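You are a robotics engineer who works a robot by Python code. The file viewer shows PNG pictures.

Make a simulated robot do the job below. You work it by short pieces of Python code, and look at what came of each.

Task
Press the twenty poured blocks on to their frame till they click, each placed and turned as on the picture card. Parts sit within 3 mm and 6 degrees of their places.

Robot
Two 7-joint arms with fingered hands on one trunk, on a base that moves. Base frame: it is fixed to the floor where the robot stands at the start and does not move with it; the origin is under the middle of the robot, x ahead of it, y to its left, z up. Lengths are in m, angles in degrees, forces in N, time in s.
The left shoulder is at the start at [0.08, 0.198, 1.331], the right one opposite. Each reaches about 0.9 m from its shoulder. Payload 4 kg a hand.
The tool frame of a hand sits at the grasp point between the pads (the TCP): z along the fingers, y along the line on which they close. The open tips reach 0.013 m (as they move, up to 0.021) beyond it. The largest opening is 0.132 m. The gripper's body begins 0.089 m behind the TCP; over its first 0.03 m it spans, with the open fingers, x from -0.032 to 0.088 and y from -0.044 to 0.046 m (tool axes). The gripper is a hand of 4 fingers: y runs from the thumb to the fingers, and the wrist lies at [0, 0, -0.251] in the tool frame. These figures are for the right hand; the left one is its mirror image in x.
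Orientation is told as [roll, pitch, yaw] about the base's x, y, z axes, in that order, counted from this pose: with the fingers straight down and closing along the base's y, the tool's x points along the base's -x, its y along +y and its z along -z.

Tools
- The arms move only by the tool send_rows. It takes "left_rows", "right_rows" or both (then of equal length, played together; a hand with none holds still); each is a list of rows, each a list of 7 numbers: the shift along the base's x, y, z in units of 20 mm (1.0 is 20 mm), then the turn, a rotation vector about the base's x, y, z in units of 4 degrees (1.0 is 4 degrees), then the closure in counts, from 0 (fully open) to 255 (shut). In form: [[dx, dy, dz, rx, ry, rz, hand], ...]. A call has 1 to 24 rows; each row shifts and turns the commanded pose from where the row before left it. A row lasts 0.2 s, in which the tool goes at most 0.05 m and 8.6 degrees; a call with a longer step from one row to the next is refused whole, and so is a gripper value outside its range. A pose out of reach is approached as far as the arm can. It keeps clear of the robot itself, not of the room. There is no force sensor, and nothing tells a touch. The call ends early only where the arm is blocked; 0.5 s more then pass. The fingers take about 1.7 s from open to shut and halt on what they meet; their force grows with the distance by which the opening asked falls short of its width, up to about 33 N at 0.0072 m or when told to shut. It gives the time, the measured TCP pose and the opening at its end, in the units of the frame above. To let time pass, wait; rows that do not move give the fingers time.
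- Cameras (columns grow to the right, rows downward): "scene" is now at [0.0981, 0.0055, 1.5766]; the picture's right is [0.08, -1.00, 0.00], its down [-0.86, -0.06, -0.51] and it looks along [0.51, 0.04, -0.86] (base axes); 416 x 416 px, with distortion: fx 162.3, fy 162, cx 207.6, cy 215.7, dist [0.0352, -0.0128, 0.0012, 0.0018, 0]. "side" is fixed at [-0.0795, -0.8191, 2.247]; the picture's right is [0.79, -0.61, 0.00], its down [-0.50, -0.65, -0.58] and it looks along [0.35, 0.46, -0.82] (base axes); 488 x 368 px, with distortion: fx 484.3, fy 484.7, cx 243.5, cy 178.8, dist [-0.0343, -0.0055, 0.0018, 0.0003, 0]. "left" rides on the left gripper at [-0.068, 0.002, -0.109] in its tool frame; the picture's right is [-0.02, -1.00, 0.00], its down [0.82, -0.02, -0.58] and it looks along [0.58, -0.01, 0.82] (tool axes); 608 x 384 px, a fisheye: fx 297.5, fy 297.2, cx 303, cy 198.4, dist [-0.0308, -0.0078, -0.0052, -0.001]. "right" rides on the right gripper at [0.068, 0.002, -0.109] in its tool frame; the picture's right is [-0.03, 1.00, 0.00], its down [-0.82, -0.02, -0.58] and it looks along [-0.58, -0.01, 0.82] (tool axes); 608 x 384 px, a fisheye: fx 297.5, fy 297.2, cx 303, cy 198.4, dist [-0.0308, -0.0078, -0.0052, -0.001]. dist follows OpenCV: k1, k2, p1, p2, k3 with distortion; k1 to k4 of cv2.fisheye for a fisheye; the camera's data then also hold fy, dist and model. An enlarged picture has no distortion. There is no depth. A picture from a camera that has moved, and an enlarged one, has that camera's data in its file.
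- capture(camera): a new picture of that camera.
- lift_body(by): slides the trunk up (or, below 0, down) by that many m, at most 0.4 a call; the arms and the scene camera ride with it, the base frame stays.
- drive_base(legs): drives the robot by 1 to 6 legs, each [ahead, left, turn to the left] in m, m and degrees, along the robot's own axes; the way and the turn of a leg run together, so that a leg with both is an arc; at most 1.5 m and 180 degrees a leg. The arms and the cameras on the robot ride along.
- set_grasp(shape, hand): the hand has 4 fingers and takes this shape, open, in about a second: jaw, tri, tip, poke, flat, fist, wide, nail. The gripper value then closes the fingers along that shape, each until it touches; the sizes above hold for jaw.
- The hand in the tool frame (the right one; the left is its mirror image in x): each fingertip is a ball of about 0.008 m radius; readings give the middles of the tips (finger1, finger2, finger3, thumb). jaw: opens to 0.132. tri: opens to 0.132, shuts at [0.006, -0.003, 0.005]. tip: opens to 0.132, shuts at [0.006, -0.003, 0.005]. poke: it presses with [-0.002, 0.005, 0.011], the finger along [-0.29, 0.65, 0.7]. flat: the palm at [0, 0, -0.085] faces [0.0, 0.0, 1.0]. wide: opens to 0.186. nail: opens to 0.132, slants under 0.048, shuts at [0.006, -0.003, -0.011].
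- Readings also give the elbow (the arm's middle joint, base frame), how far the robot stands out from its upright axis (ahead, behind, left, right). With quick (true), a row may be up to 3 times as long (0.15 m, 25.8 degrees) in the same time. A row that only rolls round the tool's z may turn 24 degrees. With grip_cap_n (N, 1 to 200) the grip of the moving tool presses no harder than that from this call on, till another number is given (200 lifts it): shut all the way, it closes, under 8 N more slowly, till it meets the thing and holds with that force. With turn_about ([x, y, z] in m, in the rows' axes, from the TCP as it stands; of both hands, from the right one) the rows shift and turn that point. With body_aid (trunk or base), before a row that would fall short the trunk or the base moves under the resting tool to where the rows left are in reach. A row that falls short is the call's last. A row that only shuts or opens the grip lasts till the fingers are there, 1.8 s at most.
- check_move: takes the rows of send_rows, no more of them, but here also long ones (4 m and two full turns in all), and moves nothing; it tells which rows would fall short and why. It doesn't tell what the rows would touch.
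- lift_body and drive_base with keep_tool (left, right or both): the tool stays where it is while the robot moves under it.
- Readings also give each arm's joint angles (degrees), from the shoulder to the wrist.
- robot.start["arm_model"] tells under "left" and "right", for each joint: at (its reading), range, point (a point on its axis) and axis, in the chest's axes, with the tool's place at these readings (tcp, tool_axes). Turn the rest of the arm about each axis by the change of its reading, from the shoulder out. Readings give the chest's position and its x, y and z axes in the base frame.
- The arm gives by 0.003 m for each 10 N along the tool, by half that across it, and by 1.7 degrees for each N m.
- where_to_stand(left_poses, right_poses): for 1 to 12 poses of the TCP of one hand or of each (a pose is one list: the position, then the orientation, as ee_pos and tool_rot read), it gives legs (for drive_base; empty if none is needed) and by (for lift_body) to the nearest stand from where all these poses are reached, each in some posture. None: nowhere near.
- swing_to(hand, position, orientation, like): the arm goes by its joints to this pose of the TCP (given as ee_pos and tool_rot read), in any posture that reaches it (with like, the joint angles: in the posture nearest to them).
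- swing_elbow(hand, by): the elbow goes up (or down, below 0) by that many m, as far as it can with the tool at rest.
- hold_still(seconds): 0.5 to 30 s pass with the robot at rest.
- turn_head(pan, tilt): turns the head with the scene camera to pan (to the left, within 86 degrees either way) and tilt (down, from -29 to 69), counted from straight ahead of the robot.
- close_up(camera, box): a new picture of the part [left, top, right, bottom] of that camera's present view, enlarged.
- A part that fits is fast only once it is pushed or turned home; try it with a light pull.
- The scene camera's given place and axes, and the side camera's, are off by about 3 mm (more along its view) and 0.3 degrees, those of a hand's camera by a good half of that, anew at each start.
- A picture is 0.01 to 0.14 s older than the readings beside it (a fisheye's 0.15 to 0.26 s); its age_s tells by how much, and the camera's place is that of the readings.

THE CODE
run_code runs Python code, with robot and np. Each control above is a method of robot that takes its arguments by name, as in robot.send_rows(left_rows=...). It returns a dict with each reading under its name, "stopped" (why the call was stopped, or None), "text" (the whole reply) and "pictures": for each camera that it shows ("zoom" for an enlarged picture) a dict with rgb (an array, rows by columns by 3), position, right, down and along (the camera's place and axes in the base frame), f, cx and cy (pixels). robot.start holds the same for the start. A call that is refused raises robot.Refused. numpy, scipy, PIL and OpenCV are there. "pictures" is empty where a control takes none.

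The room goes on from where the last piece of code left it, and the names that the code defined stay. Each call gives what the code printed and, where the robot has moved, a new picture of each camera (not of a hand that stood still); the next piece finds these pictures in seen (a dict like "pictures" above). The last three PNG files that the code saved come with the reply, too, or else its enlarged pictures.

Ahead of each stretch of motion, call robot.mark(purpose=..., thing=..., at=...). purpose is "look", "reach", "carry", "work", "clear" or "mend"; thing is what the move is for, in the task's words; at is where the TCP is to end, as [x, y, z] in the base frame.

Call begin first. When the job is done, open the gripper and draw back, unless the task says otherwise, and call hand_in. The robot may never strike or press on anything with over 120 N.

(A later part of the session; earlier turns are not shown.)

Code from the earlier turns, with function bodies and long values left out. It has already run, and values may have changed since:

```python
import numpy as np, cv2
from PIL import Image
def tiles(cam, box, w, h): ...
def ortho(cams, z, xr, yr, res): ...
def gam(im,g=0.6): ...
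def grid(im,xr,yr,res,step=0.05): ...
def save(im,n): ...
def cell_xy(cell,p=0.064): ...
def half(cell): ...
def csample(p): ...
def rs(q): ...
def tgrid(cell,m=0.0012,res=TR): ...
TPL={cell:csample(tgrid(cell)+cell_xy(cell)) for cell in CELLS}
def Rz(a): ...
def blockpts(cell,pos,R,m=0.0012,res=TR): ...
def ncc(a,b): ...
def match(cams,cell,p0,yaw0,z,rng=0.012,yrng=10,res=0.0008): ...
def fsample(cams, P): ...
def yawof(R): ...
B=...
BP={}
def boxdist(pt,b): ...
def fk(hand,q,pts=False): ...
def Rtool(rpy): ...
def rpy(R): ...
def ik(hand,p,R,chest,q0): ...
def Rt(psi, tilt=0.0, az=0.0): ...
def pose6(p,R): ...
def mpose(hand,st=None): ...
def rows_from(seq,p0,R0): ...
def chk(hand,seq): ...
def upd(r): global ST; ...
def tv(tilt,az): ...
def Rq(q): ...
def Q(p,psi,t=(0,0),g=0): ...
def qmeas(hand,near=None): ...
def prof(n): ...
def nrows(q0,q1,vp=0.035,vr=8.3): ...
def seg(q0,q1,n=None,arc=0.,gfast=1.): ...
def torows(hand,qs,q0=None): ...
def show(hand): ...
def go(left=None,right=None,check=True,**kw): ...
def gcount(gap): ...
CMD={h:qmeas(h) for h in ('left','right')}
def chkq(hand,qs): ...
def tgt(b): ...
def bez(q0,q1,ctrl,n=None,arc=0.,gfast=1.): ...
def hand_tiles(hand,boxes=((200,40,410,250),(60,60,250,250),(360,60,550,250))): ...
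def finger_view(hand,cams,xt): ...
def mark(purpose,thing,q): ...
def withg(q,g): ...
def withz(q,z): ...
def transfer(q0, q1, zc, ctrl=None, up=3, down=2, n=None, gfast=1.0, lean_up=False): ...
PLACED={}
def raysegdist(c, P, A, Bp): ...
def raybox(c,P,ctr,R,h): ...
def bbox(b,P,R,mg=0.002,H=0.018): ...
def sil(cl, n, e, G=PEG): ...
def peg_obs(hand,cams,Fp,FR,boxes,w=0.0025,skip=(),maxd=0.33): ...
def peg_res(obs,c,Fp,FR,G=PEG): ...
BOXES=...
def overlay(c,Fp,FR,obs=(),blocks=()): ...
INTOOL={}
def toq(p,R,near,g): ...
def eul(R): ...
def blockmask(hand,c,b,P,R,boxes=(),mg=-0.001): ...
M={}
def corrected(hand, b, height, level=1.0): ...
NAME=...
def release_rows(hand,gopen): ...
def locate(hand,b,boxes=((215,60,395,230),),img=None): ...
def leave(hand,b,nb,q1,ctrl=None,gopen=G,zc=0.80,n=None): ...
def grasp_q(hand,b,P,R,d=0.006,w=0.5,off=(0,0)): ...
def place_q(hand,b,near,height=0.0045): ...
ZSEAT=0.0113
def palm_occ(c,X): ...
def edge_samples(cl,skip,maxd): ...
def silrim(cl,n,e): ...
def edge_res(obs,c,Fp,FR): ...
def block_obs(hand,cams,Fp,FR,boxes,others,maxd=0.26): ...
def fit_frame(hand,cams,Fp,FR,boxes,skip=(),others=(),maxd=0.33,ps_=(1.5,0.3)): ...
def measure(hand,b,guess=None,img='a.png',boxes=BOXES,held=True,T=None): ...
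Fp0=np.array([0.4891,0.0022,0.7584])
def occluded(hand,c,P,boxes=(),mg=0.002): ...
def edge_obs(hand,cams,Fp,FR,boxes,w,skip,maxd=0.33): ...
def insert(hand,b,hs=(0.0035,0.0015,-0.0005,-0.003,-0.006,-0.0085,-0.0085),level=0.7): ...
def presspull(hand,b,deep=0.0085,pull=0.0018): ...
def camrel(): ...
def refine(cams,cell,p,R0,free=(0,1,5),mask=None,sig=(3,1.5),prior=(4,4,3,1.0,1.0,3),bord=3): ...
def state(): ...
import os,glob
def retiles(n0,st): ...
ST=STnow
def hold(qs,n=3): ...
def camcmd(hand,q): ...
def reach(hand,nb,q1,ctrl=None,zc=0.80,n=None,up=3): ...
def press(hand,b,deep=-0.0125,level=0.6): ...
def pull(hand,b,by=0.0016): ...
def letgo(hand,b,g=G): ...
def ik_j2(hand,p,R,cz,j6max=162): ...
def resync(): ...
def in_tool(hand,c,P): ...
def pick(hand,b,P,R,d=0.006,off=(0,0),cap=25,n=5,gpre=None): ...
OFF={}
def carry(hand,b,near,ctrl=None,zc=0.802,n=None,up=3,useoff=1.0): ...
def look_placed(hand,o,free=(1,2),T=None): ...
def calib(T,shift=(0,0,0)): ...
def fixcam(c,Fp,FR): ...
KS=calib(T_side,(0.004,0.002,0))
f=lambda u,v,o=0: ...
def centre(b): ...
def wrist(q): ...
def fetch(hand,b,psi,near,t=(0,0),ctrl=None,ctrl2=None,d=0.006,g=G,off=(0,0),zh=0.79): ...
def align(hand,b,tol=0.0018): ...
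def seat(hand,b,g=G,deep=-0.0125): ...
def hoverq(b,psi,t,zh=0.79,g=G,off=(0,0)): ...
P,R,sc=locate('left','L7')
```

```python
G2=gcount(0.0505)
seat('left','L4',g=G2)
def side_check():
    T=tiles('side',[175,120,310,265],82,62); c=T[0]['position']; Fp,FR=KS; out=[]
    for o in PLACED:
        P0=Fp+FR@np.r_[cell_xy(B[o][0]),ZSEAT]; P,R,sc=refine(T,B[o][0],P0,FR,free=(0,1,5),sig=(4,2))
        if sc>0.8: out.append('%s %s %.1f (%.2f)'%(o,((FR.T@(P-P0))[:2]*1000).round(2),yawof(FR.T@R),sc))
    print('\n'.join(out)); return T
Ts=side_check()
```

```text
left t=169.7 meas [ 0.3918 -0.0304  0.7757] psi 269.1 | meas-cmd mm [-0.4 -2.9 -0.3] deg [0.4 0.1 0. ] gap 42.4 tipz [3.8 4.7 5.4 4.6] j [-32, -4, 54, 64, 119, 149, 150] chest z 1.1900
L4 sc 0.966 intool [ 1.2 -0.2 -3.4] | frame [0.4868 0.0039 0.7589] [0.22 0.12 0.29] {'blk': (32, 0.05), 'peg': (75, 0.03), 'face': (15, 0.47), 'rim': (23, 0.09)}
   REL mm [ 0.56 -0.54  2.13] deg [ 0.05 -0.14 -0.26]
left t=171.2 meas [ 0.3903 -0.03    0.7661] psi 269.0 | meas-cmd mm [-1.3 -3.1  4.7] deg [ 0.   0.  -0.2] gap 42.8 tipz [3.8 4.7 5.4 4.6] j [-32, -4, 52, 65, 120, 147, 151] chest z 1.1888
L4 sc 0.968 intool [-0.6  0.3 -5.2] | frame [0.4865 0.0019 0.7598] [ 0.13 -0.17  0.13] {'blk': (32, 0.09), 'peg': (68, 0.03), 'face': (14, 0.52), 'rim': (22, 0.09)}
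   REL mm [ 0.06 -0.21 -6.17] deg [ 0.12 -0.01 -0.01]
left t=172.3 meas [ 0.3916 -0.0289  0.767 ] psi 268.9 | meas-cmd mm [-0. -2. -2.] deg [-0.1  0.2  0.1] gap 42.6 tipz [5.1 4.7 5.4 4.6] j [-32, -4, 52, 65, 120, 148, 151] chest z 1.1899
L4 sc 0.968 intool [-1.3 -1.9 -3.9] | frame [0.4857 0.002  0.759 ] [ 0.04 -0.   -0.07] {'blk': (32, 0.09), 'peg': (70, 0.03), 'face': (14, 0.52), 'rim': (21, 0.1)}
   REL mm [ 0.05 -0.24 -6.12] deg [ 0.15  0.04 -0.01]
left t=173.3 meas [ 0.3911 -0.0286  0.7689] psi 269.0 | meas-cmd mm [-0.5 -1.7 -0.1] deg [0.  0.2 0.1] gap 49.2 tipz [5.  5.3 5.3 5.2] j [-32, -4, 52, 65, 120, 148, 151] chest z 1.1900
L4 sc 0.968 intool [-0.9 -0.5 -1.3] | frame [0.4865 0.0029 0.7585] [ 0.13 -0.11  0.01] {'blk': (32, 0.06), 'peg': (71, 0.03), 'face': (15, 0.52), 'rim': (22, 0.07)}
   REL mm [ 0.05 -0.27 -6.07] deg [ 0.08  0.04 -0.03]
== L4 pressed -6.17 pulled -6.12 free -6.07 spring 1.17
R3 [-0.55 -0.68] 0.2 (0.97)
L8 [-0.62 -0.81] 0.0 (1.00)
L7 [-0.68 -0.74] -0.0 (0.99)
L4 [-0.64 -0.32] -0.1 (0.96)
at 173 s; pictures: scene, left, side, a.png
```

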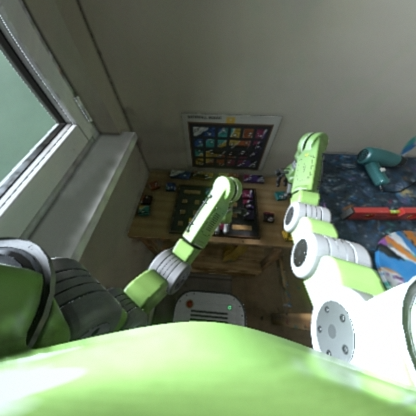

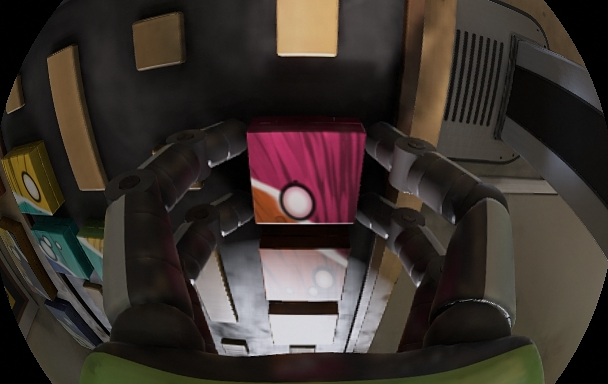

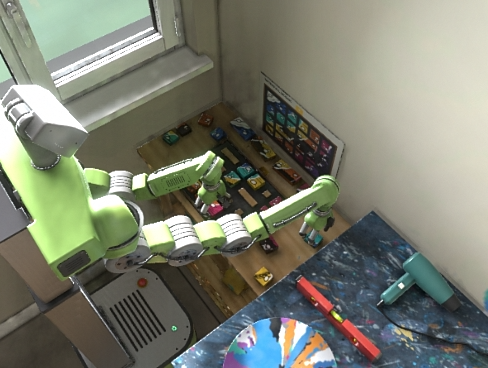

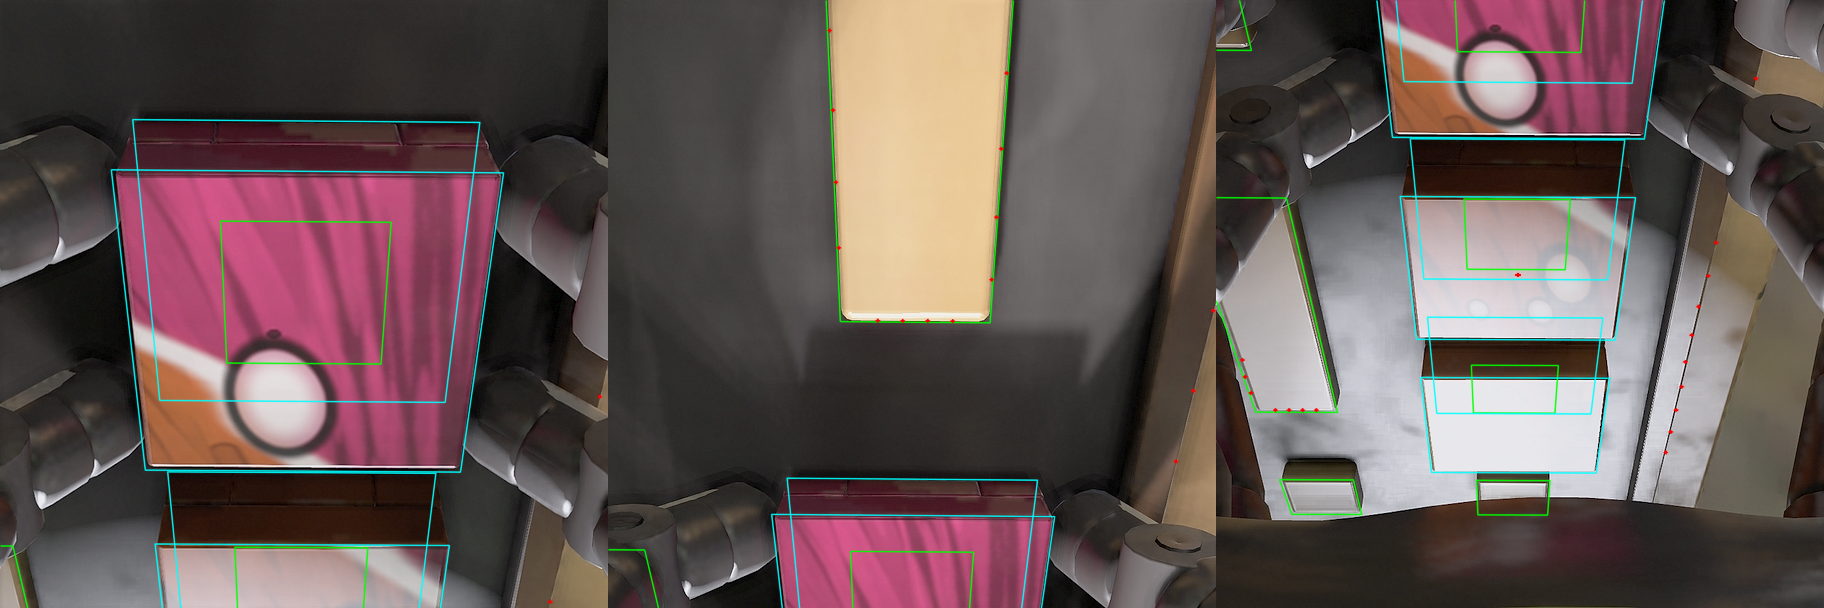

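```python
u5=np.array([np.cos(np.radians(8.2)),np.sin(np.radians(8.2))]); v5=np.array([-u5[1],u5[0]])
q1=hoverq('L5',278.2,tv(10,278.2),g=gcount(0.070),off=-0.0108*u5-0.002*v5); print(wrist(q1))
reach('left','L5',q1)
P5,R5_,sc=locate('left','L5',boxes=((215,60,395,230),(80,60,280,230)),img='a.png')
T5=M['T']; c=T5[0]['position']; P0=np.array([*BP['L3'][0],0.758])
P3,R3_,sc3=refine(T5,B['L3'][0],P0,Rz(BP['L3'][1]),free=(0,1,5),mask=blockmask('left',c,'L3',P0,Rz(BP['L3'][1]),mg=0.002),sig=(5,2))
print(P3.round(4),yawof(R3_),sc3,ST['left_fingertips'])
save(np.hstack([overlay(t,Fp0,np.eye(3),(),[('L5',P5,R5_),('L3',P3,R3_)]) for t in T5]),'a.png')
```

```text
[0.44922449 0.30818167 1.03718675]
left t=177.0 meas [0.4437 0.3502 0.7906] psi 278.3 | meas-cmd mm [ 0.7 -1.1  0.6] deg [0.1 0.1 0.3] gap 68.6 tipz [5.2 4.3 5.3 5.4] j [14, -8, 67, 50, 116, 139, 118] chest z 1.1898
L5 at [0.4513 0.3556 0.7594] d [-2.  -0.1] yaw -171.6 (-171.8) sc 0.982
[0.5186 0.3625 0.758 ] -90.16614811084384 0.9927755868305641 [[-0.0186, 0.0422, 0.0052], [0.0178, 0.0421, 0.0043], [0.0185, -0.0432, 0.0053], [-0.0189, -0.0431, 0.0054]]
at 177 s; pictures: scene, left, side, a.png
```

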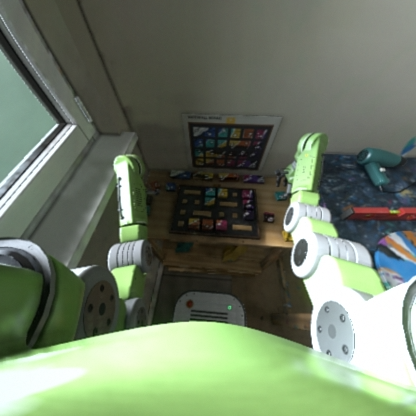

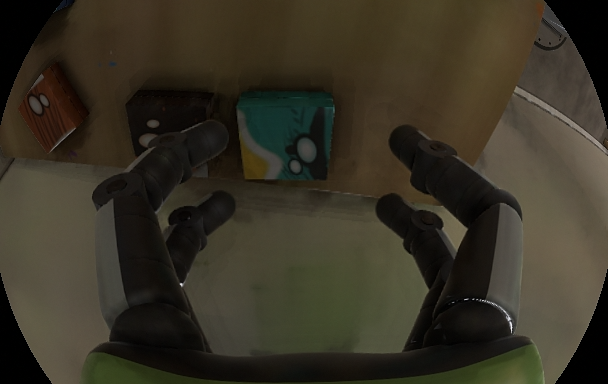

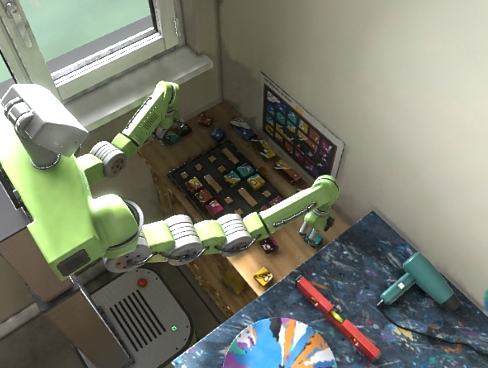

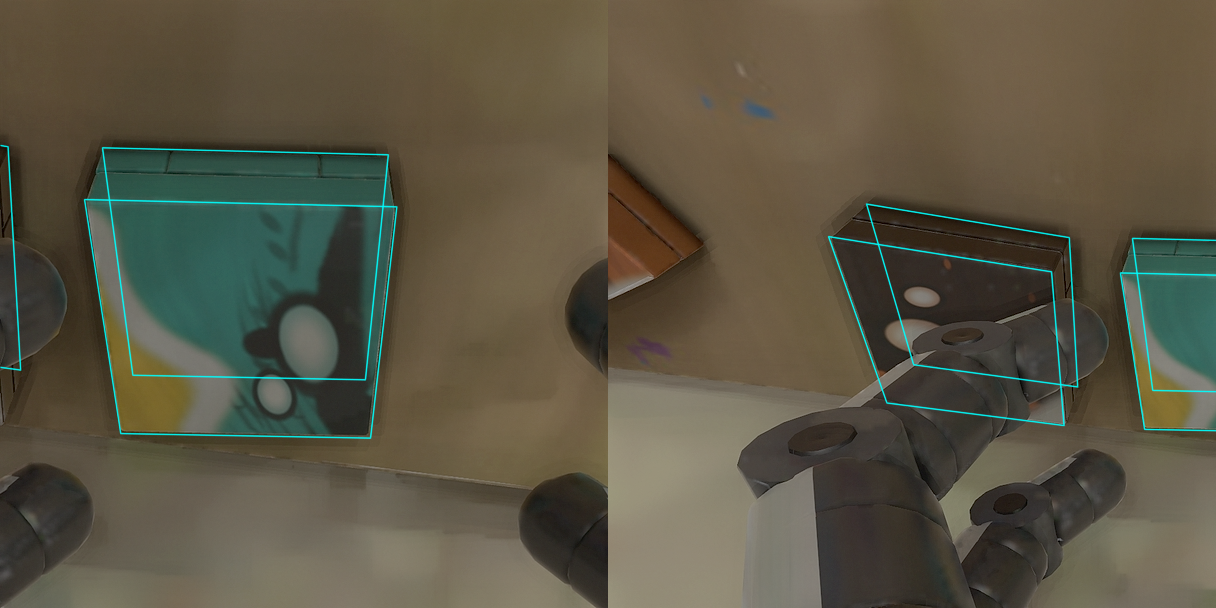

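```python
P3,R3_,sc3=refine(T5,B['L3'][0],np.r_[P3[:2],P5[2]],R3_,free=(0,1,5),mask=blockmask('left',c,'L3',P0,Rz(BP['L3'][1]),mg=0.002),sig=(3,2))
q=CMD['left'].copy(); cc=lambda P:q[:3]+Rq(q)@in_tool('left',T5[0],P)
A5,A3=cc(P5),cc(P3); print(A5.round(4),A3.round(4))
low=q[:3]+Rq(q)@np.array([-0.0186,0.0422,0.0052]); print('low ball',low.round(4))
d5=(low[:2]-A5[:2])@u5-0.024; d3=(A3[0]-low[0])-0.024; print('to L5 %.1f, to L3 %.1f'%(d5*1e3,d3*1e3))
qh=q.copy(); qh[:2]+=u5*(d3-d5)/2; qh[2]+=A5[2]+0.001-low[2]; print((qh-q).round(4))
mark('reach',NAME['L5'],qh)
qc=withg(qh,gcount(0.0555))
go(left=hold(seg(q,qh,n=5),1)+[withg(qh,gcount(0.066)),withg(qh,gcount(0.061)),qc,qc,qc])
BP['L5']=(A5[:2]-0.0045*u5+0.002*v5,BP['L5'][1]-5); BP['L3']=(A3[:2],BP['L3'][1])
P5,R5_,sc=locate('left','L5',boxes=((200,90,400,260),(80,90,280,260)),img='a.png')
```

```text
[0.4531 0.3567 0.7586] [0.5196 0.3625 0.759 ]
low ball [0.4873 0.3401 0.7816]
to L5 7.4, to L3 8.4
[ 0.0005  0.0001 -0.022   0.      0.      0.      0.    ]
left t=179.9 meas [0.4436 0.3506 0.7677] psi 278.3 | meas-cmd mm [ 0.1 -0.8 -0.3] deg [0.1 0.1 0.3] gap 55.7 tipz [4.4 4.5 5.4 4.9] j [14, -7, 63, 52, 119, 135, 121] chest z 1.1898
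L5 at [0.4392 0.3661 0.733 ] d [-9.2  8. ] yaw 174.9 (-176.8) sc 0.070
at 180 s; pictures: scene, left, side, a.png
```

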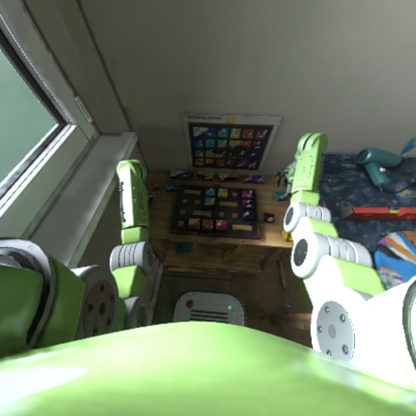

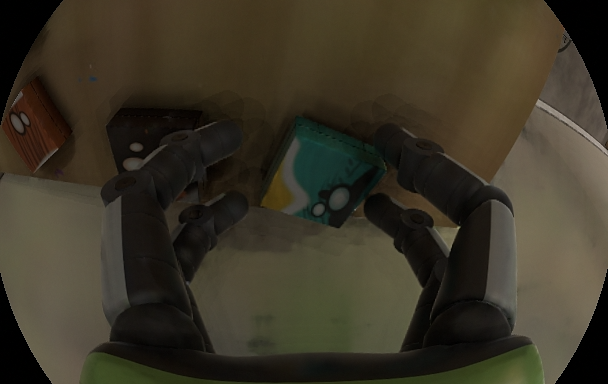

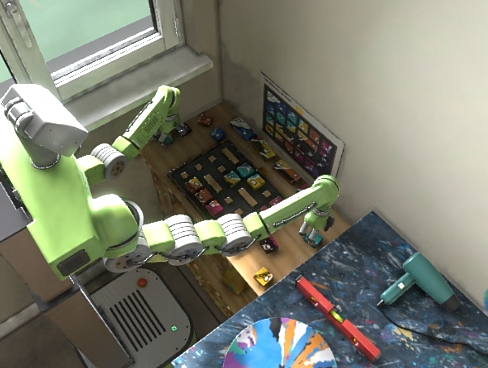

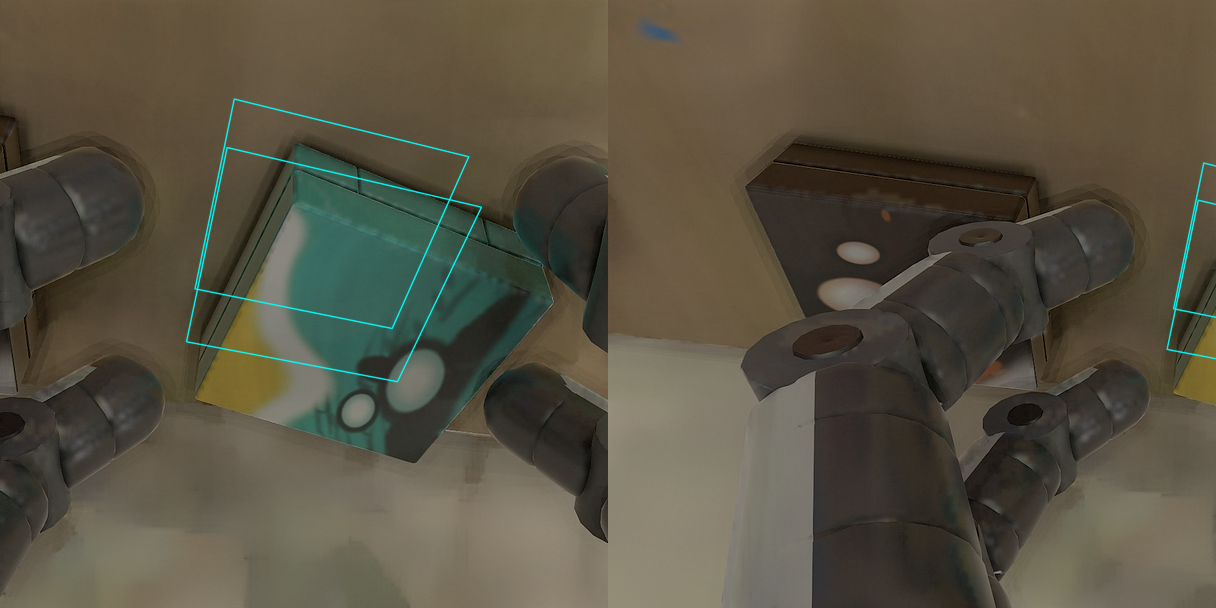

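```python
T5=M['T']
best=max((match(T5[:1],B['L5'][0],(0.437,0.37),y,0.759,rng=0.02,yrng=10) for y in (150,170)),key=lambda r:r[0]); print(best)
c=T5[0]['position']
P5,R5_,sc=refine(T5,B['L5'][0],best[1],Rz(best[2]),free=(0,1,2,3,4,5),mask=blockmask('left',c,'L5',best[1],Rz(best[2])),sig=(5,2.5,1.5))
P0=np.r_[BP['L3'][0],0.759]; P3,R3_,sc3=refine(T5,B['L3'][0],P0,Rz(-90),free=(0,1,5),mask=blockmask('left',c,'L3',P0,Rz(-90),mg=0.002),sig=(5,2))
q=CMD['left'].copy(); cc=lambda P:q[:3]+Rq(q)@in_tool('left',T5[0],P)
print(cc(P5).round(4),eul(R5_).round(1),sc,cc(P3).round(4),yawof(R3_),sc3)
a=np.hstack([overlay(t,Fp0,np.eye(3),(),[('L5',P5,R5_),('L3',P3,R3_)]) for t in T5]); save(a,'a.png')
xr=(0.33,0.66); yr=(0.2,0.44); Tw=hand_tiles('left',((60,40,300,300),(200,40,440,300),(330,40,560,300)))
save(grid(gam(ortho(Tw,0.759,xr,yr,0.0003),0.5),xr,yr,0.0003,0.02),'b.png')
```

```text
(0.9581987857818604, array([0.43312508, 0.36107224, 0.759     ]), np.float64(166.0))
[0.4341 0.3641 0.7586] [-1.000e-01  1.000e-01  1.654e+02] 0.9784962784060244 [0.5194 0.3612 0.7603] -89.56081916906683 0.9944743377903261
at 180 s; pictures: a.png, b.png
```

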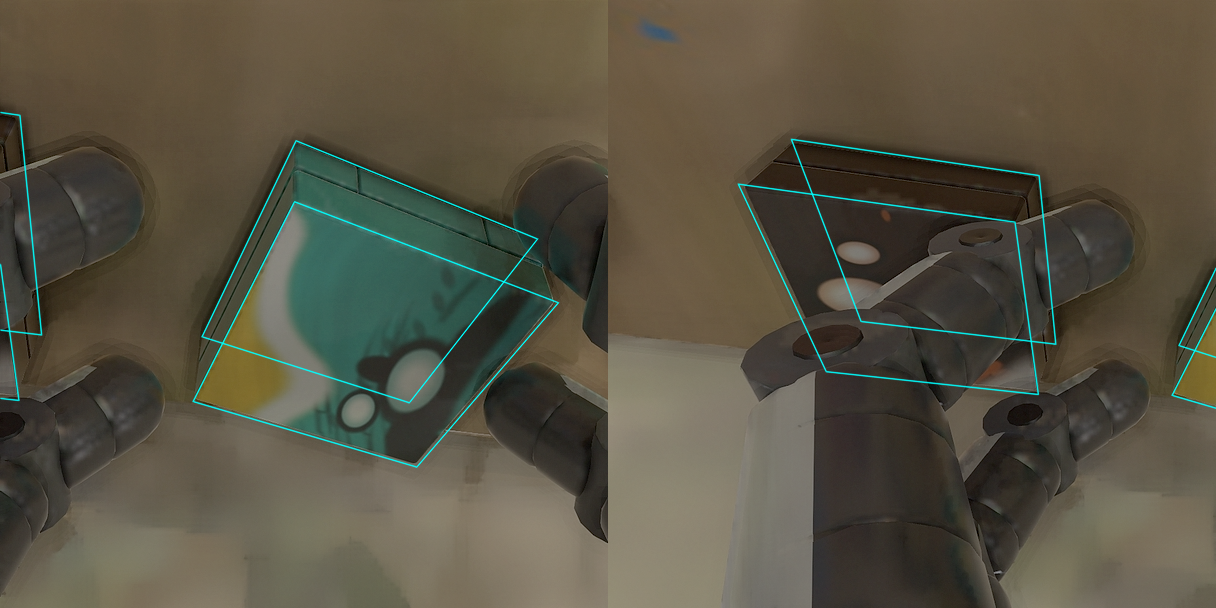

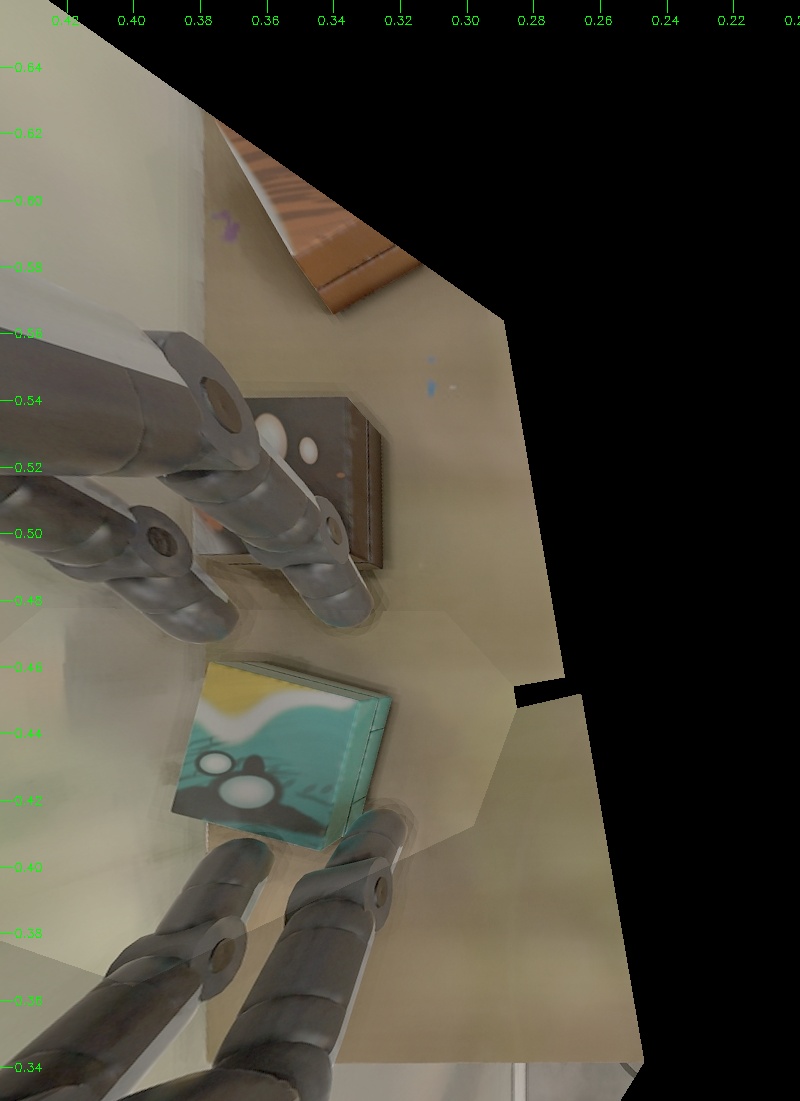

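```python
BP['L5']=(cc(P5)[:2],165.4); BP['L3']=(np.array([0.5198,0.3612]),-89.5)
az=255.4; ua=np.array([np.cos(np.radians(az)),np.sin(np.radians(az))])
q1=hoverq('L5',az,tv(12,az),zh=0.781,off=0.003*ua); print(wrist(q1))
mark('mend',NAME['L5'],q1)
q0=CMD['left'].copy(); path=[withz(q0,q0[2]+0.005)]+seg(withz(q0,0.780),q1,n=5)
go(left=hold(path,2))
P,R,sc=locate('left','L5',boxes=((200,70,400,250),)); assert sc>0.9
pick('left','L5',P,R,d=0.005,off=0.003*ua,n=4); centre('L5'); print(wrist(CMD['left']))
m=measure('left','L5') if False else None
T=hand_tiles('left',BOXES[:1]); p,Rh=mpose('left'); P0,R0_=p+Rh@INTOOL['L5'][0],Rh@INTOOL['L5'][1]
P,R,sc=refine(T,B['L5'][0],P0,R0_,free=range(6),sig=(6,2.5,1.5),mask=blockmask('left',T[0]['position'],'L5',P0,R0_)); print((in_tool('left',T[0],P)*1000).round(1),eul(R).round(1),sc)
save(overlay(T[0],Fp0,np.eye(3),(),[('L5',P,R)]),'a.png')
```

```text
[0.41994199 0.30967932 1.02651505]
left t=181.6 meas [0.4326 0.3591 0.7804] psi 255.7 | meas-cmd mm [-0.5 -1.1 -0.6] deg [0.3 0.4 0.3] gap 55.7 tipz [4.4 4.5 5.4 4.9] j [15, -15, 68, 56, 122, 131, 100] chest z 1.1898
L5 at [0.4327 0.3643 0.7585] d [-1.4  0.2] yaw 165.6 (165.4) sc 0.984
   block in command coordinates [0.4346 0.3648 0.7585] dyaw -0.1
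left t=183.8 meas [0.4329 0.3586 0.7592] psi 255.3 | meas-cmd mm [-0.7 -2.3  0.8] deg [0.  0.2 0.1] gap 42.6 tipz [5.  5.3 4.7 5.1] j [16, -14, 64, 57, 124, 126, 102] chest z 1.1898
[0.42047719 0.31041535 1.0038885 ]
[ 3.7 -0.   1.6] [ -0.2   0.  166.3] 0.9792853120559724
at 184 s; pictures: scene, left, side, a.png
```

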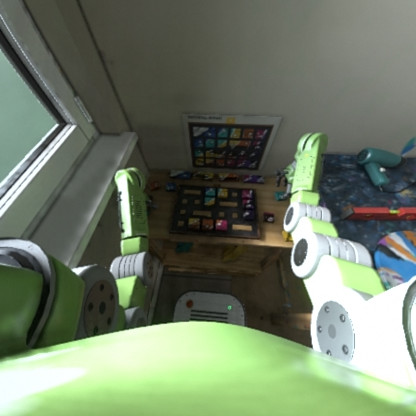

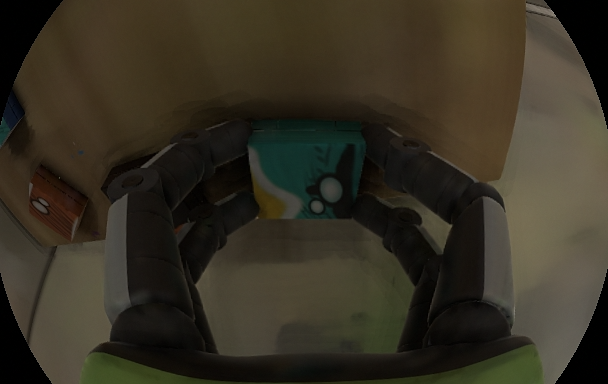

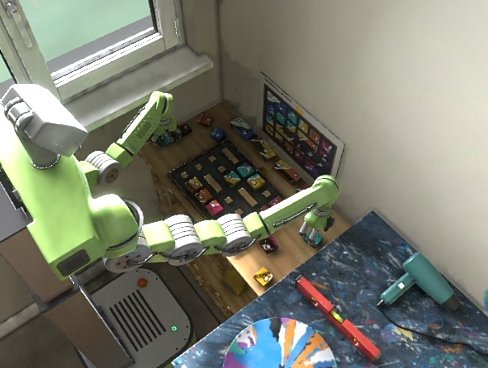

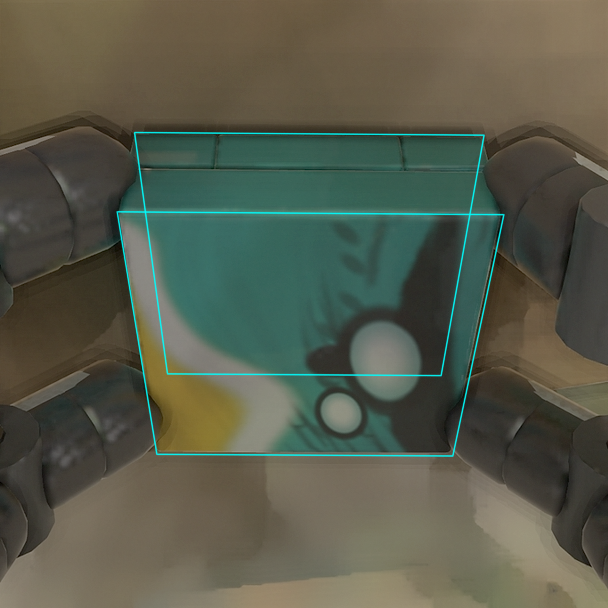

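```python
def carry(hand,b,near,ctrl=None,zc=0.802,n=None,up=3,useoff=1.0):
    q0=CMD[hand].copy(); q1=place_q(hand,b,near); q1[:3]+=useoff*np.clip(OFF[hand],-0.002,0.002)*[0.6,0.6,1]; mark('carry',NAME[b],q1)
    path=transfer(q0,q1,zc,ctrl=ctrl,n=n,up=up)
    if abs(q1[3]-q0[3])>5:
        l0=Rz(-q0[3])[:2,:2]@q0[4:6]; l1=Rz(-q1[3])[:2,:2]@q1[4:6]
        for q in path:
            u=(q[3]-q0[3])/(q1[3]-q0[3]); q[4:6]=Rz(q[3])[:2,:2]@(l0+(l1-l0)*u)
    w=np.array([wrist(q) for q in path]); assert w[:,1].max()<max(0.312,w[0,1]+0.0015),'wrist to the sill %s'%w[:,1].round(3)
    go(**{hand:hold(path,2)})
    measure(hand,b); print('   in tool',(in_tool(hand,M['T'][0],M['P'])*1000).round(1)); return M
INTOOL['L5']=(in_tool('left',T[0],P),Rh.T@R)
m=carry('left','L5',90,zc=0.802)
```

```text
left t=190.5 meas [0.4555 0.1635 0.7818] psi 89.5 | meas-cmd mm [-1.9 -3.1 -0.1] deg [ 0.5 -0.   0. ] gap 42.7 tipz [4.2 5.3 4.7 4.4] j [2, -14, 80, 38, 144, 131, -48] chest z 1.1865
L5 sc 0.936 intool [ 3.7 -0.6  0.6] | frame [0.4886 0.0026 0.7594] [-0.07  0.11  0.02] {'blk': (16, 0.08), 'peg': (44, 0.02), 'face': (6, 0.22), 'rim': (33, 0.05)}
   REL mm [-0.5  -2.76  4.7 ] deg [ 0.09 -0.01  0.33]
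   in tool [4.2 0.7 1.5]
at 190 s; pictures: scene, left, side, a.png
```

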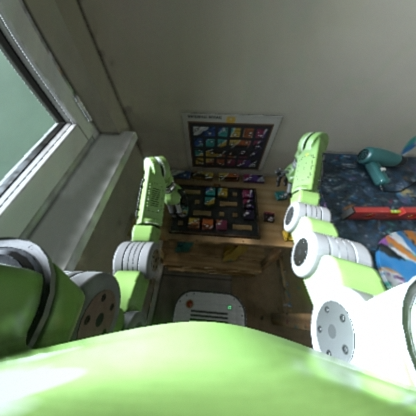

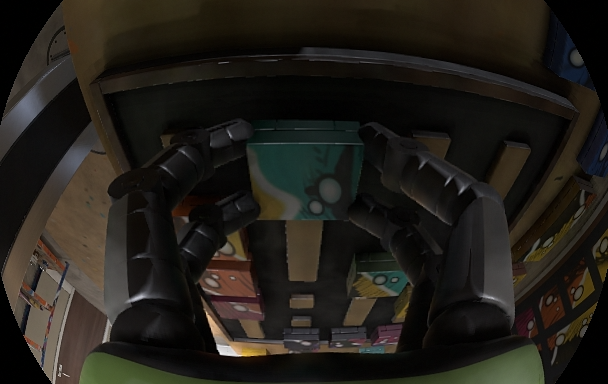

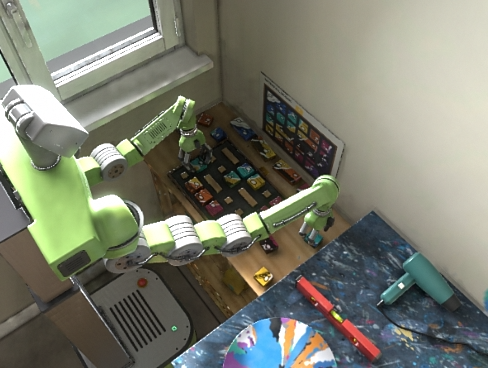

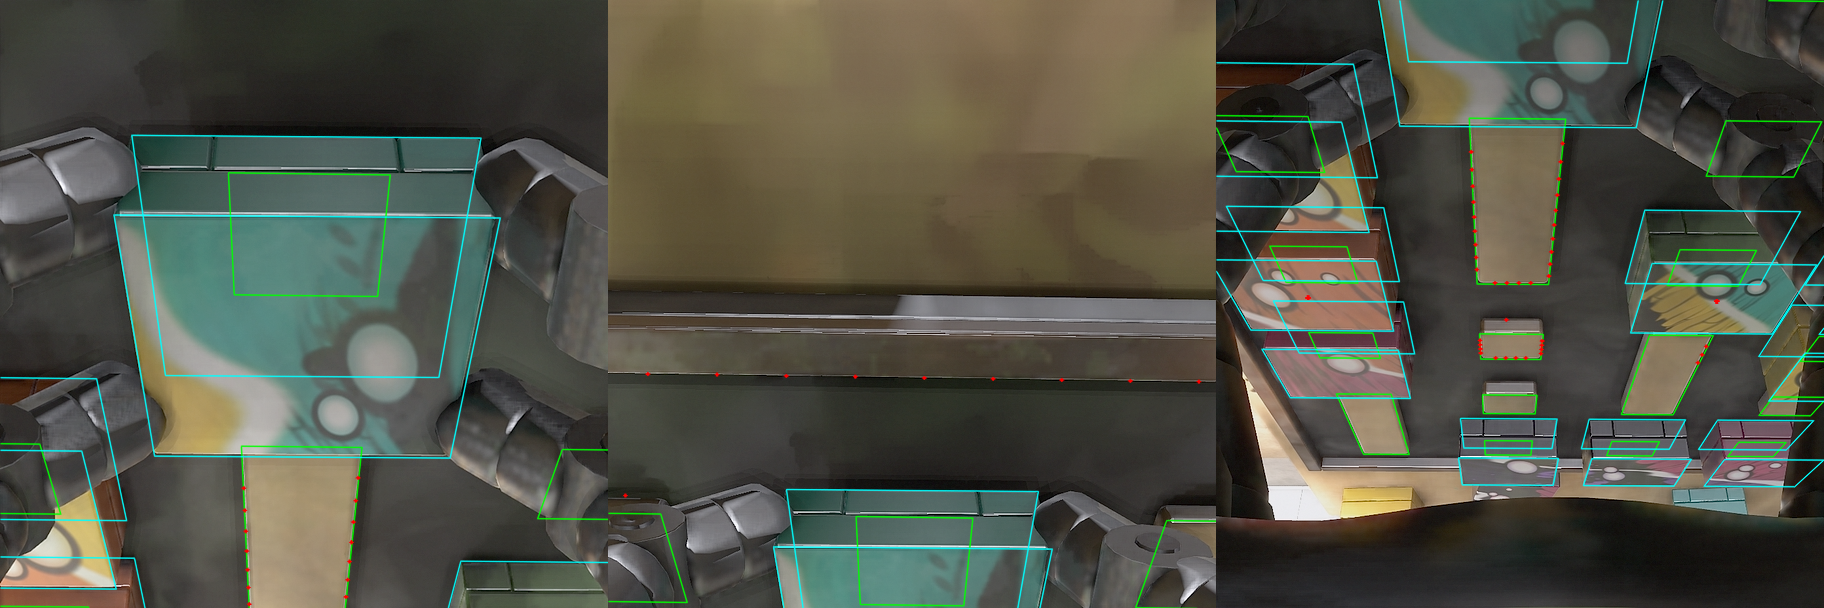

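```python
seat('left','L5')
```

```text
left t=191.8 meas [0.4573 0.1669 0.7775] psi 88.9 | meas-cmd mm [-0.7 -2.5 -1.7] deg [0.2 0.  0.2] gap 42.7 tipz [4.2 5.3 4.7 4.4] j [3, -13, 80, 37, 145, 131, -48] chest z 1.1865
L5 sc 0.939 intool [ 3.7 -0.8 -0. ] | frame [0.49   0.0027 0.7593] [-0.12  0.02  0.02] {'blk': (16, 0.1), 'peg': (43, 0.02), 'face': (1, 0.3), 'rim': (32, 0.06)}
   REL mm [0.11 0.63 1.28] deg [ 0.1  -0.06 -0.09]
left t=193.7 meas [0.4574 0.1658 0.7712] psi 88.9 | meas-cmd mm [-0.4 -2.9  5.8] deg [0.1 0.3 0.2] gap 42.8 tipz [4.2 5.3 3.7 3.7] j [3, -12, 78, 37, 146, 129, -48] chest z 1.1860
L5 sc 0.949 intool [ 3.1 -0.7  2. ] | frame [0.4898 0.0025 0.7592] [-0.18  0.09  0.02] {'blk': (16, 0.13), 'peg': (42, 0.02), 'face': (2, 0.31), 'rim': (32, 0.07)}
   REL mm [ 0.36 -0.21 -6.9 ] deg [ 0.07 -0.27  0.34]
left t=194.8 meas [0.4573 0.1658 0.7716] psi 88.9 | meas-cmd mm [-0.6 -2.9 -1.2] deg [0.1 0.1 0.3] gap 43.0 tipz [4.9 5.3 5.3 3.7] j [3, -13, 78, 38, 146, 130, -48] chest z 1.1870
L5 sc 0.944 intool [ 3.4 -0.8  2.3] | frame [0.4895 0.0024 0.7596] [-0.16  0.03 -0.08] {'blk': (16, 0.14), 'peg': (42, 0.02), 'face': (3, 0.25), 'rim': (32, 0.06)}
   REL mm [ 0.34 -0.55 -7.19] deg [-0.14 -0.15  0.31]
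left t=196.0 meas [0.4566 0.1658 0.7724] psi 88.9 | meas-cmd mm [-1.3 -2.9 -0.4] deg [0.1 0.1 0.3] gap 55.6 tipz [5.1 5.3 5.  4.5] j [3, -13, 78, 38, 145, 130, -48] chest z 1.1871
L5 sc 0.969 intool [ 2.9 -1.8  2.4] | frame [0.49   0.0019 0.7595] [-0.23  0.11 -0.04] {'blk': (16, 0.13), 'peg': (43, 0.02), 'face': (4, 0.41), 'rim': (31, 0.08)}
   REL mm [ 0.27  0.46 -6.27] deg [ 0.13 -0.15  0.24]
== L5 pressed -6.90 pulled -7.19 free -6.27 spring 2.41
Traceback (most recent call last):
  File "code81", line 2, in <module>
    seat('left','L5')
    ~~~~^^^^^^^^^^^^^
  File "code70", line 6, in seat
    def seat(hand,b,g=G,deep=-0.0125): align(hand,b); press(hand,b,deep); pull(hand,b); letgo(hand,b,g)
                                                                                        ~~~~~^^^^^^^^^^
  File "code51", line 27, in letgo
    assert M['rel'][2]<R_['pressed'][2]+0.00045,'came up after letting go'
           ^^^^^^^^^^^^^^^^^^^^^^^^^^^^^^^^^^^^
AssertionError: came up after letting go
at 196 s; pictures: scene, left, side, a.png
```

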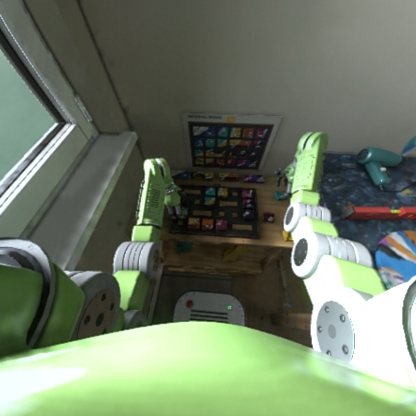

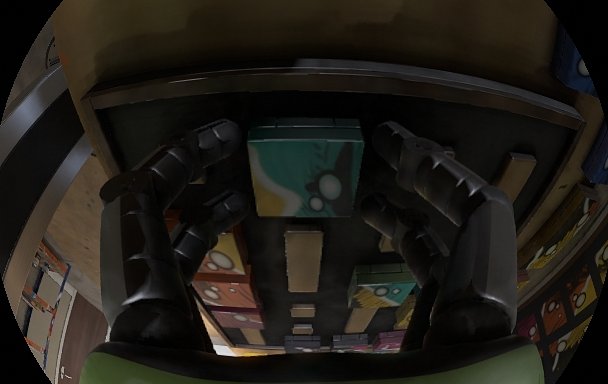

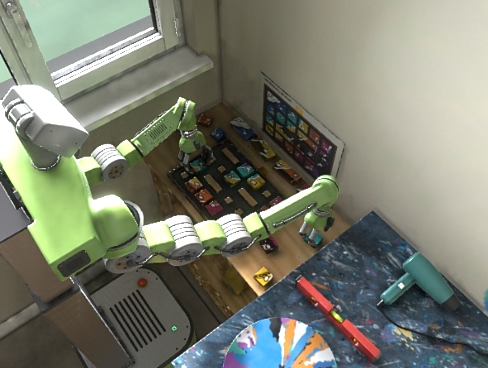

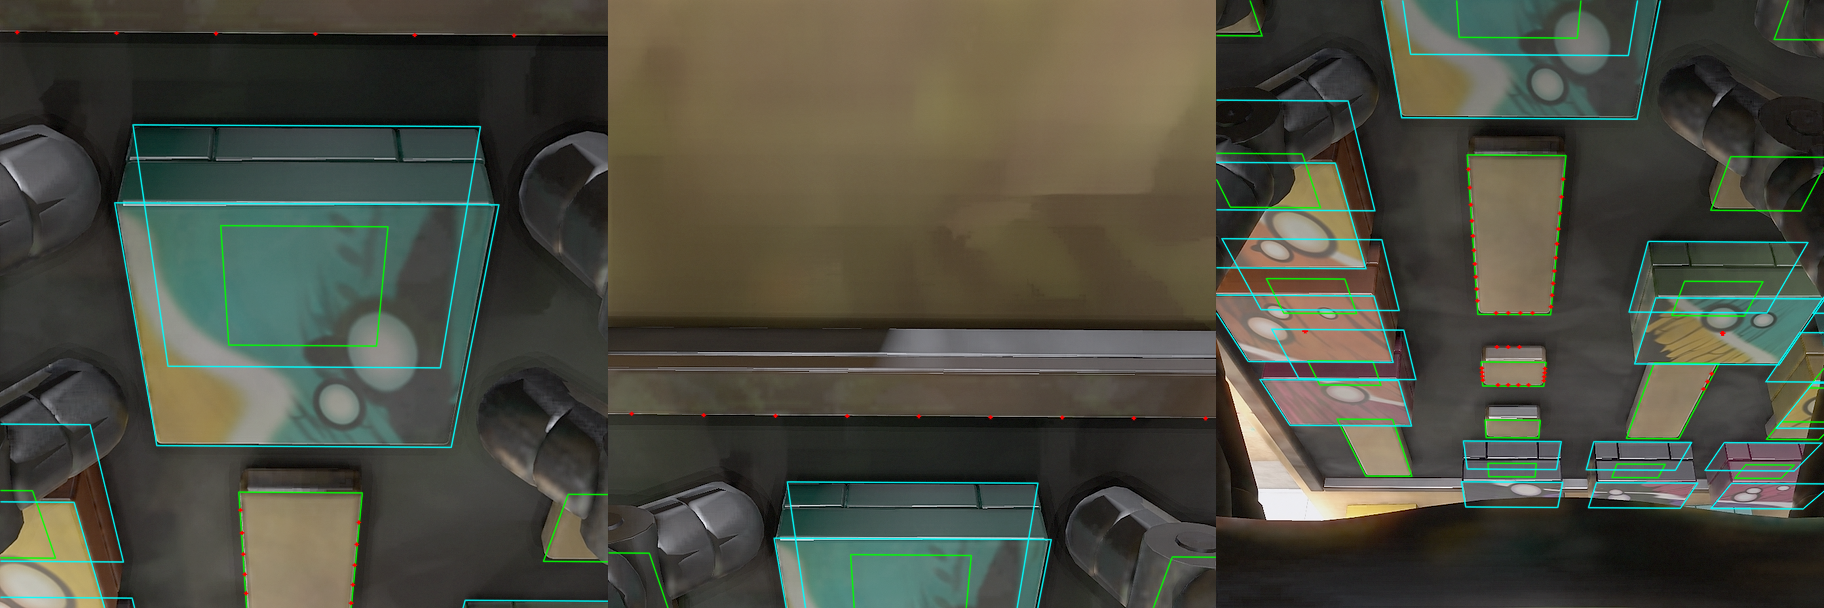

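```python
fs=sorted(glob.glob('pics/*_zoom.png'),key=lambda f:int(os.path.basename(f).split('_')[0])); Tfree=M['T']; Mkeep=dict(M)
def swap(T,files):
    out=[]
    for t,f in zip(T,files):
        c={a:v for a,v in t.items() if a!='fl'}; c['rgb']=np.array(Image.open(f).convert('RGB')); out.append(c)
    return out
c=Tfree[0]['position']
for what,files in (('hover',fs[-28:-21]),('pressed',fs[-21:-14]),('pulled',fs[-14:-7]),('free',fs[-7:])):
    T=swap(Tfree,files); P0=Mkeep['P']+[0,0,0.001]
    mk=np.ones(TPL[B['L5'][0]].shape[:2],bool); mk[:14]=False; mk[-14:]=False
    P,R,sc=refine(T[:1],B['L5'][0],P0,Mkeep['R'],free=range(6),sig=(6,2.5,1.5),mask=mk)
    bx=[bbox('L5',P,R)]+[bbox(o,Fp0+[*cell_xy(B[o][0]),ZSEAT],np.eye(3),mg=0.003) for o in PLACED]
    sh={'hover':-0.007,'pressed':0.002,'pulled':0.002,'free':0}[what]
    Fp,FR,obs,med=fit_frame('left',T,Mkeep['Fp']+[0,0,sh],Mkeep['FR'],bx,skip=[B[o][0] for o in PLACED]+[B['L5'][0]],others=list(PLACED))
    print(what,round(sc,3),((FR.T@(P-R[:,2]*0.018-Fp)-[*cell_xy(B['L5'][0]),0])*1000).round(2),eul(FR.T@R).round(2),'cam',(FR.T@(c-Fp)*1000).round(2),'dist %.2f'%(np.linalg.norm(P-c)*1e3))
PLACED['L5']=Mkeep['rel']; Ts=side_check()
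```

```text
hover 0.968 [0.06 1.29 1.91] [ 0.23 -0.17 -0.13] cam [-33.19 254.38 113.02] dist 131.71
pressed 0.972 [ 0.28 -0.08 -6.77] [-0.03 -0.19  0.29] cam [-32.78 252.96 104.82] dist 131.97
pulled 0.972 [ 0.28 -0.14 -6.82] [-0.09 -0.21  0.32] cam [-32.89 253.4  104.87] dist 132.37
free 0.974 [ 0.23 -0.02 -6.67] [-0.05 -0.05  0.28] cam [-33.19 253.5  107.23] dist 133.95
R5 [-0.76 -0.68] 0.1 (0.99)
R3 [-0.55 -0.67] 0.2 (0.97)
R6 [-0.93 -0.28] -0.1 (0.99)
L8 [-0.62 -0.8 ] 0.0 (1.00)
L7 [-0.68 -0.72] -0.0 (0.99)
L4 [-0.64 -0.23] -0.2 (0.98)
L5 [-0.28 -0.87] 0.1 (0.99)
at 196 s; pictures: 797_zoom.png, 798_zoom.png, 799_zoom.png
```

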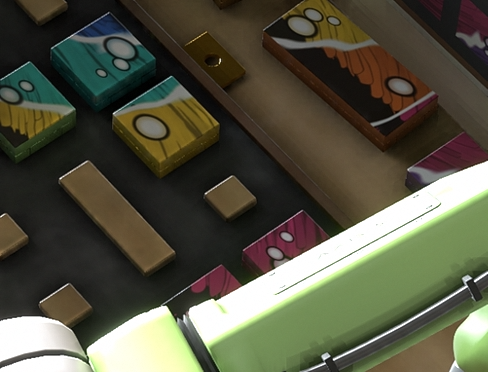

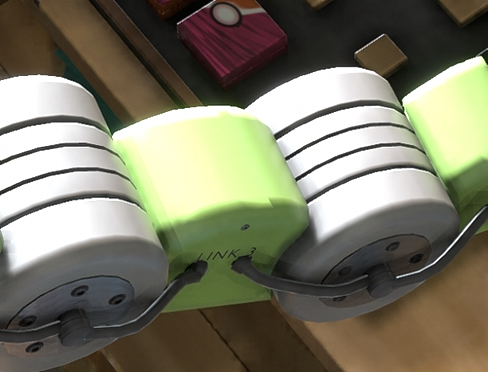

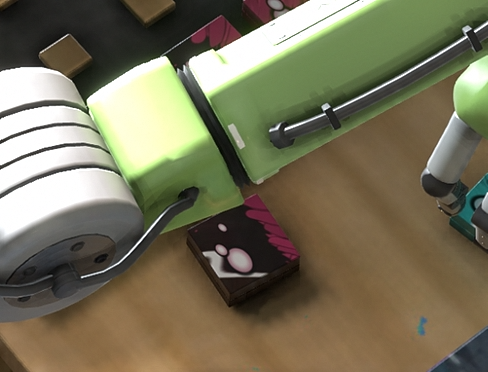

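```python
def measure(hand,b,guess=None,img='a.png',boxes=None,held=True,T=None):
    long=B[b][0][2]==2
    T=T or hand_tiles(hand,boxes or (BOXL if long else BOXES)); p,Rh=mpose(hand); c=T[0]['position']
    if guess is None: P0,R0=p+Rh@INTOOL[b][0],Rh@INTOOL[b][1]
    else: P0,R0=guess
    mk=np.ones(TPL[B[b][0]].shape[:2],bool); k=14
    if abs(Rh[:,1]@R0[:,0])>0.7: mk[:k]=False; mk[-k:]=False
    else: mk[:,:k]=False; mk[:,-k:]=False
    mk&=blockmask(hand,c,b,P0,R0)
    P,R,sc=refine(T[:1],B[b][0],P0,R0,free=(0,1,2,3,4,5),sig=(6,2.5,1.5),mask=mk)
    if held and sc>0.85: INTOOL[b]=(Rh.T@(P-p),Rh.T@R)
    others=[o for o in PLACED if o!=b]
    bx=[bbox(b,P,R)]+[bbox(o,Fp0+[*cell_xy(B[o][0]),ZSEAT],np.eye(3),mg=0.003) for o in others]
    Fp,FR,obs,med=fit_frame(hand,T,Fp0,np.eye(3),bx,skip=[B[o][0] for o in others]+[B[b][0]],others=others)
    Pb=P-R[:,2]*0.018; rel=FR.T@(Pb-Fp)-[*cell_xy(B[b][0]),0]
    print('%s sc %.3f | frame %s %s %s\n   REL mm %s deg %s'%(b,sc,Fp.round(4),eul(FR).round(2),M['kinds'],(rel*1000).round(2),eul(FR.T@R).round(2)))
    M.update(P=P,R=R,Fp=Fp,FR=FR,rel=rel,T=T,obs=obs,sc=sc,ang=eul(FR.T@R))
    if img:
        bl=[(b,P,R)]+[(o,Fp+FR@np.r_[cell_xy(B[o][0]),ZSEAT],FR) for o in others]
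        save(np.hstack([overlay(t,Fp,FR,obs,bl) for t in T[:3]]),img)
    return M
BOXL=((165,80,445,270),)+BOXES[1:]
q1=hoverq('L2',94.1,(0,0)); print(chkq('left',transfer(CMD['left'].copy(),q1,0.8,down=1)+[withz(q1,0.757)]))
m=fetch('left','L2',94.1,180,d=0.0045)
```

```text
every row is in reach
left t=199.6 meas [0.6143 0.2515 0.7894] psi 94.2 | meas-cmd mm [-1.4 -1.  -0.6] deg [ 0.1 -0.4  0.1] gap 55.6 tipz [5.1 5.3 5.  5.1] j [5, 43, 32, 19, 142, 116, -39] chest z 1.1867
L2 at [0.6171 0.2538 0.7598] d [1.4 1.3] yaw -85.7 (-85.9) sc 0.974
   block in command coordinates [0.6164 0.2548 0.7587] dyaw 0.0
left t=201.7 meas [0.6141 0.253  0.758 ] psi 94.2 | meas-cmd mm [-2.3 -1.8 -1.1] deg [ 0.1 -0.4  0.1] gap 43.3 tipz [5.1 4.4 5.  5.2] j [6, 45, 26, 20, 145, 110, -37] chest z 1.1867
left t=205.6 meas [0.5191 0.1612 0.7821] psi 179.9 | meas-cmd mm [-2.4 -2.2  0.4] deg [-0.1  0.2  0.1] gap 43.3 tipz [5.1 4.4 5.  5.7] j [-4, 12, 48, 49, 126, 139, 41] chest z 1.1914
L2 sc 0.971 | frame [0.4883 0.0043 0.7595] [-0.08 -0.27 -0.01] {'blk': (32, 0.09), 'peg': (77, 0.02), 'face': (7, 0.26), 'rim': (25, 0.14)}
   REL mm [-0.05 -0.83  5.27] deg [0.32 0.34 0.11]
   in tool [ 0.6  0.  -0.1]
at 206 s; pictures: scene, left, side, a.png
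```

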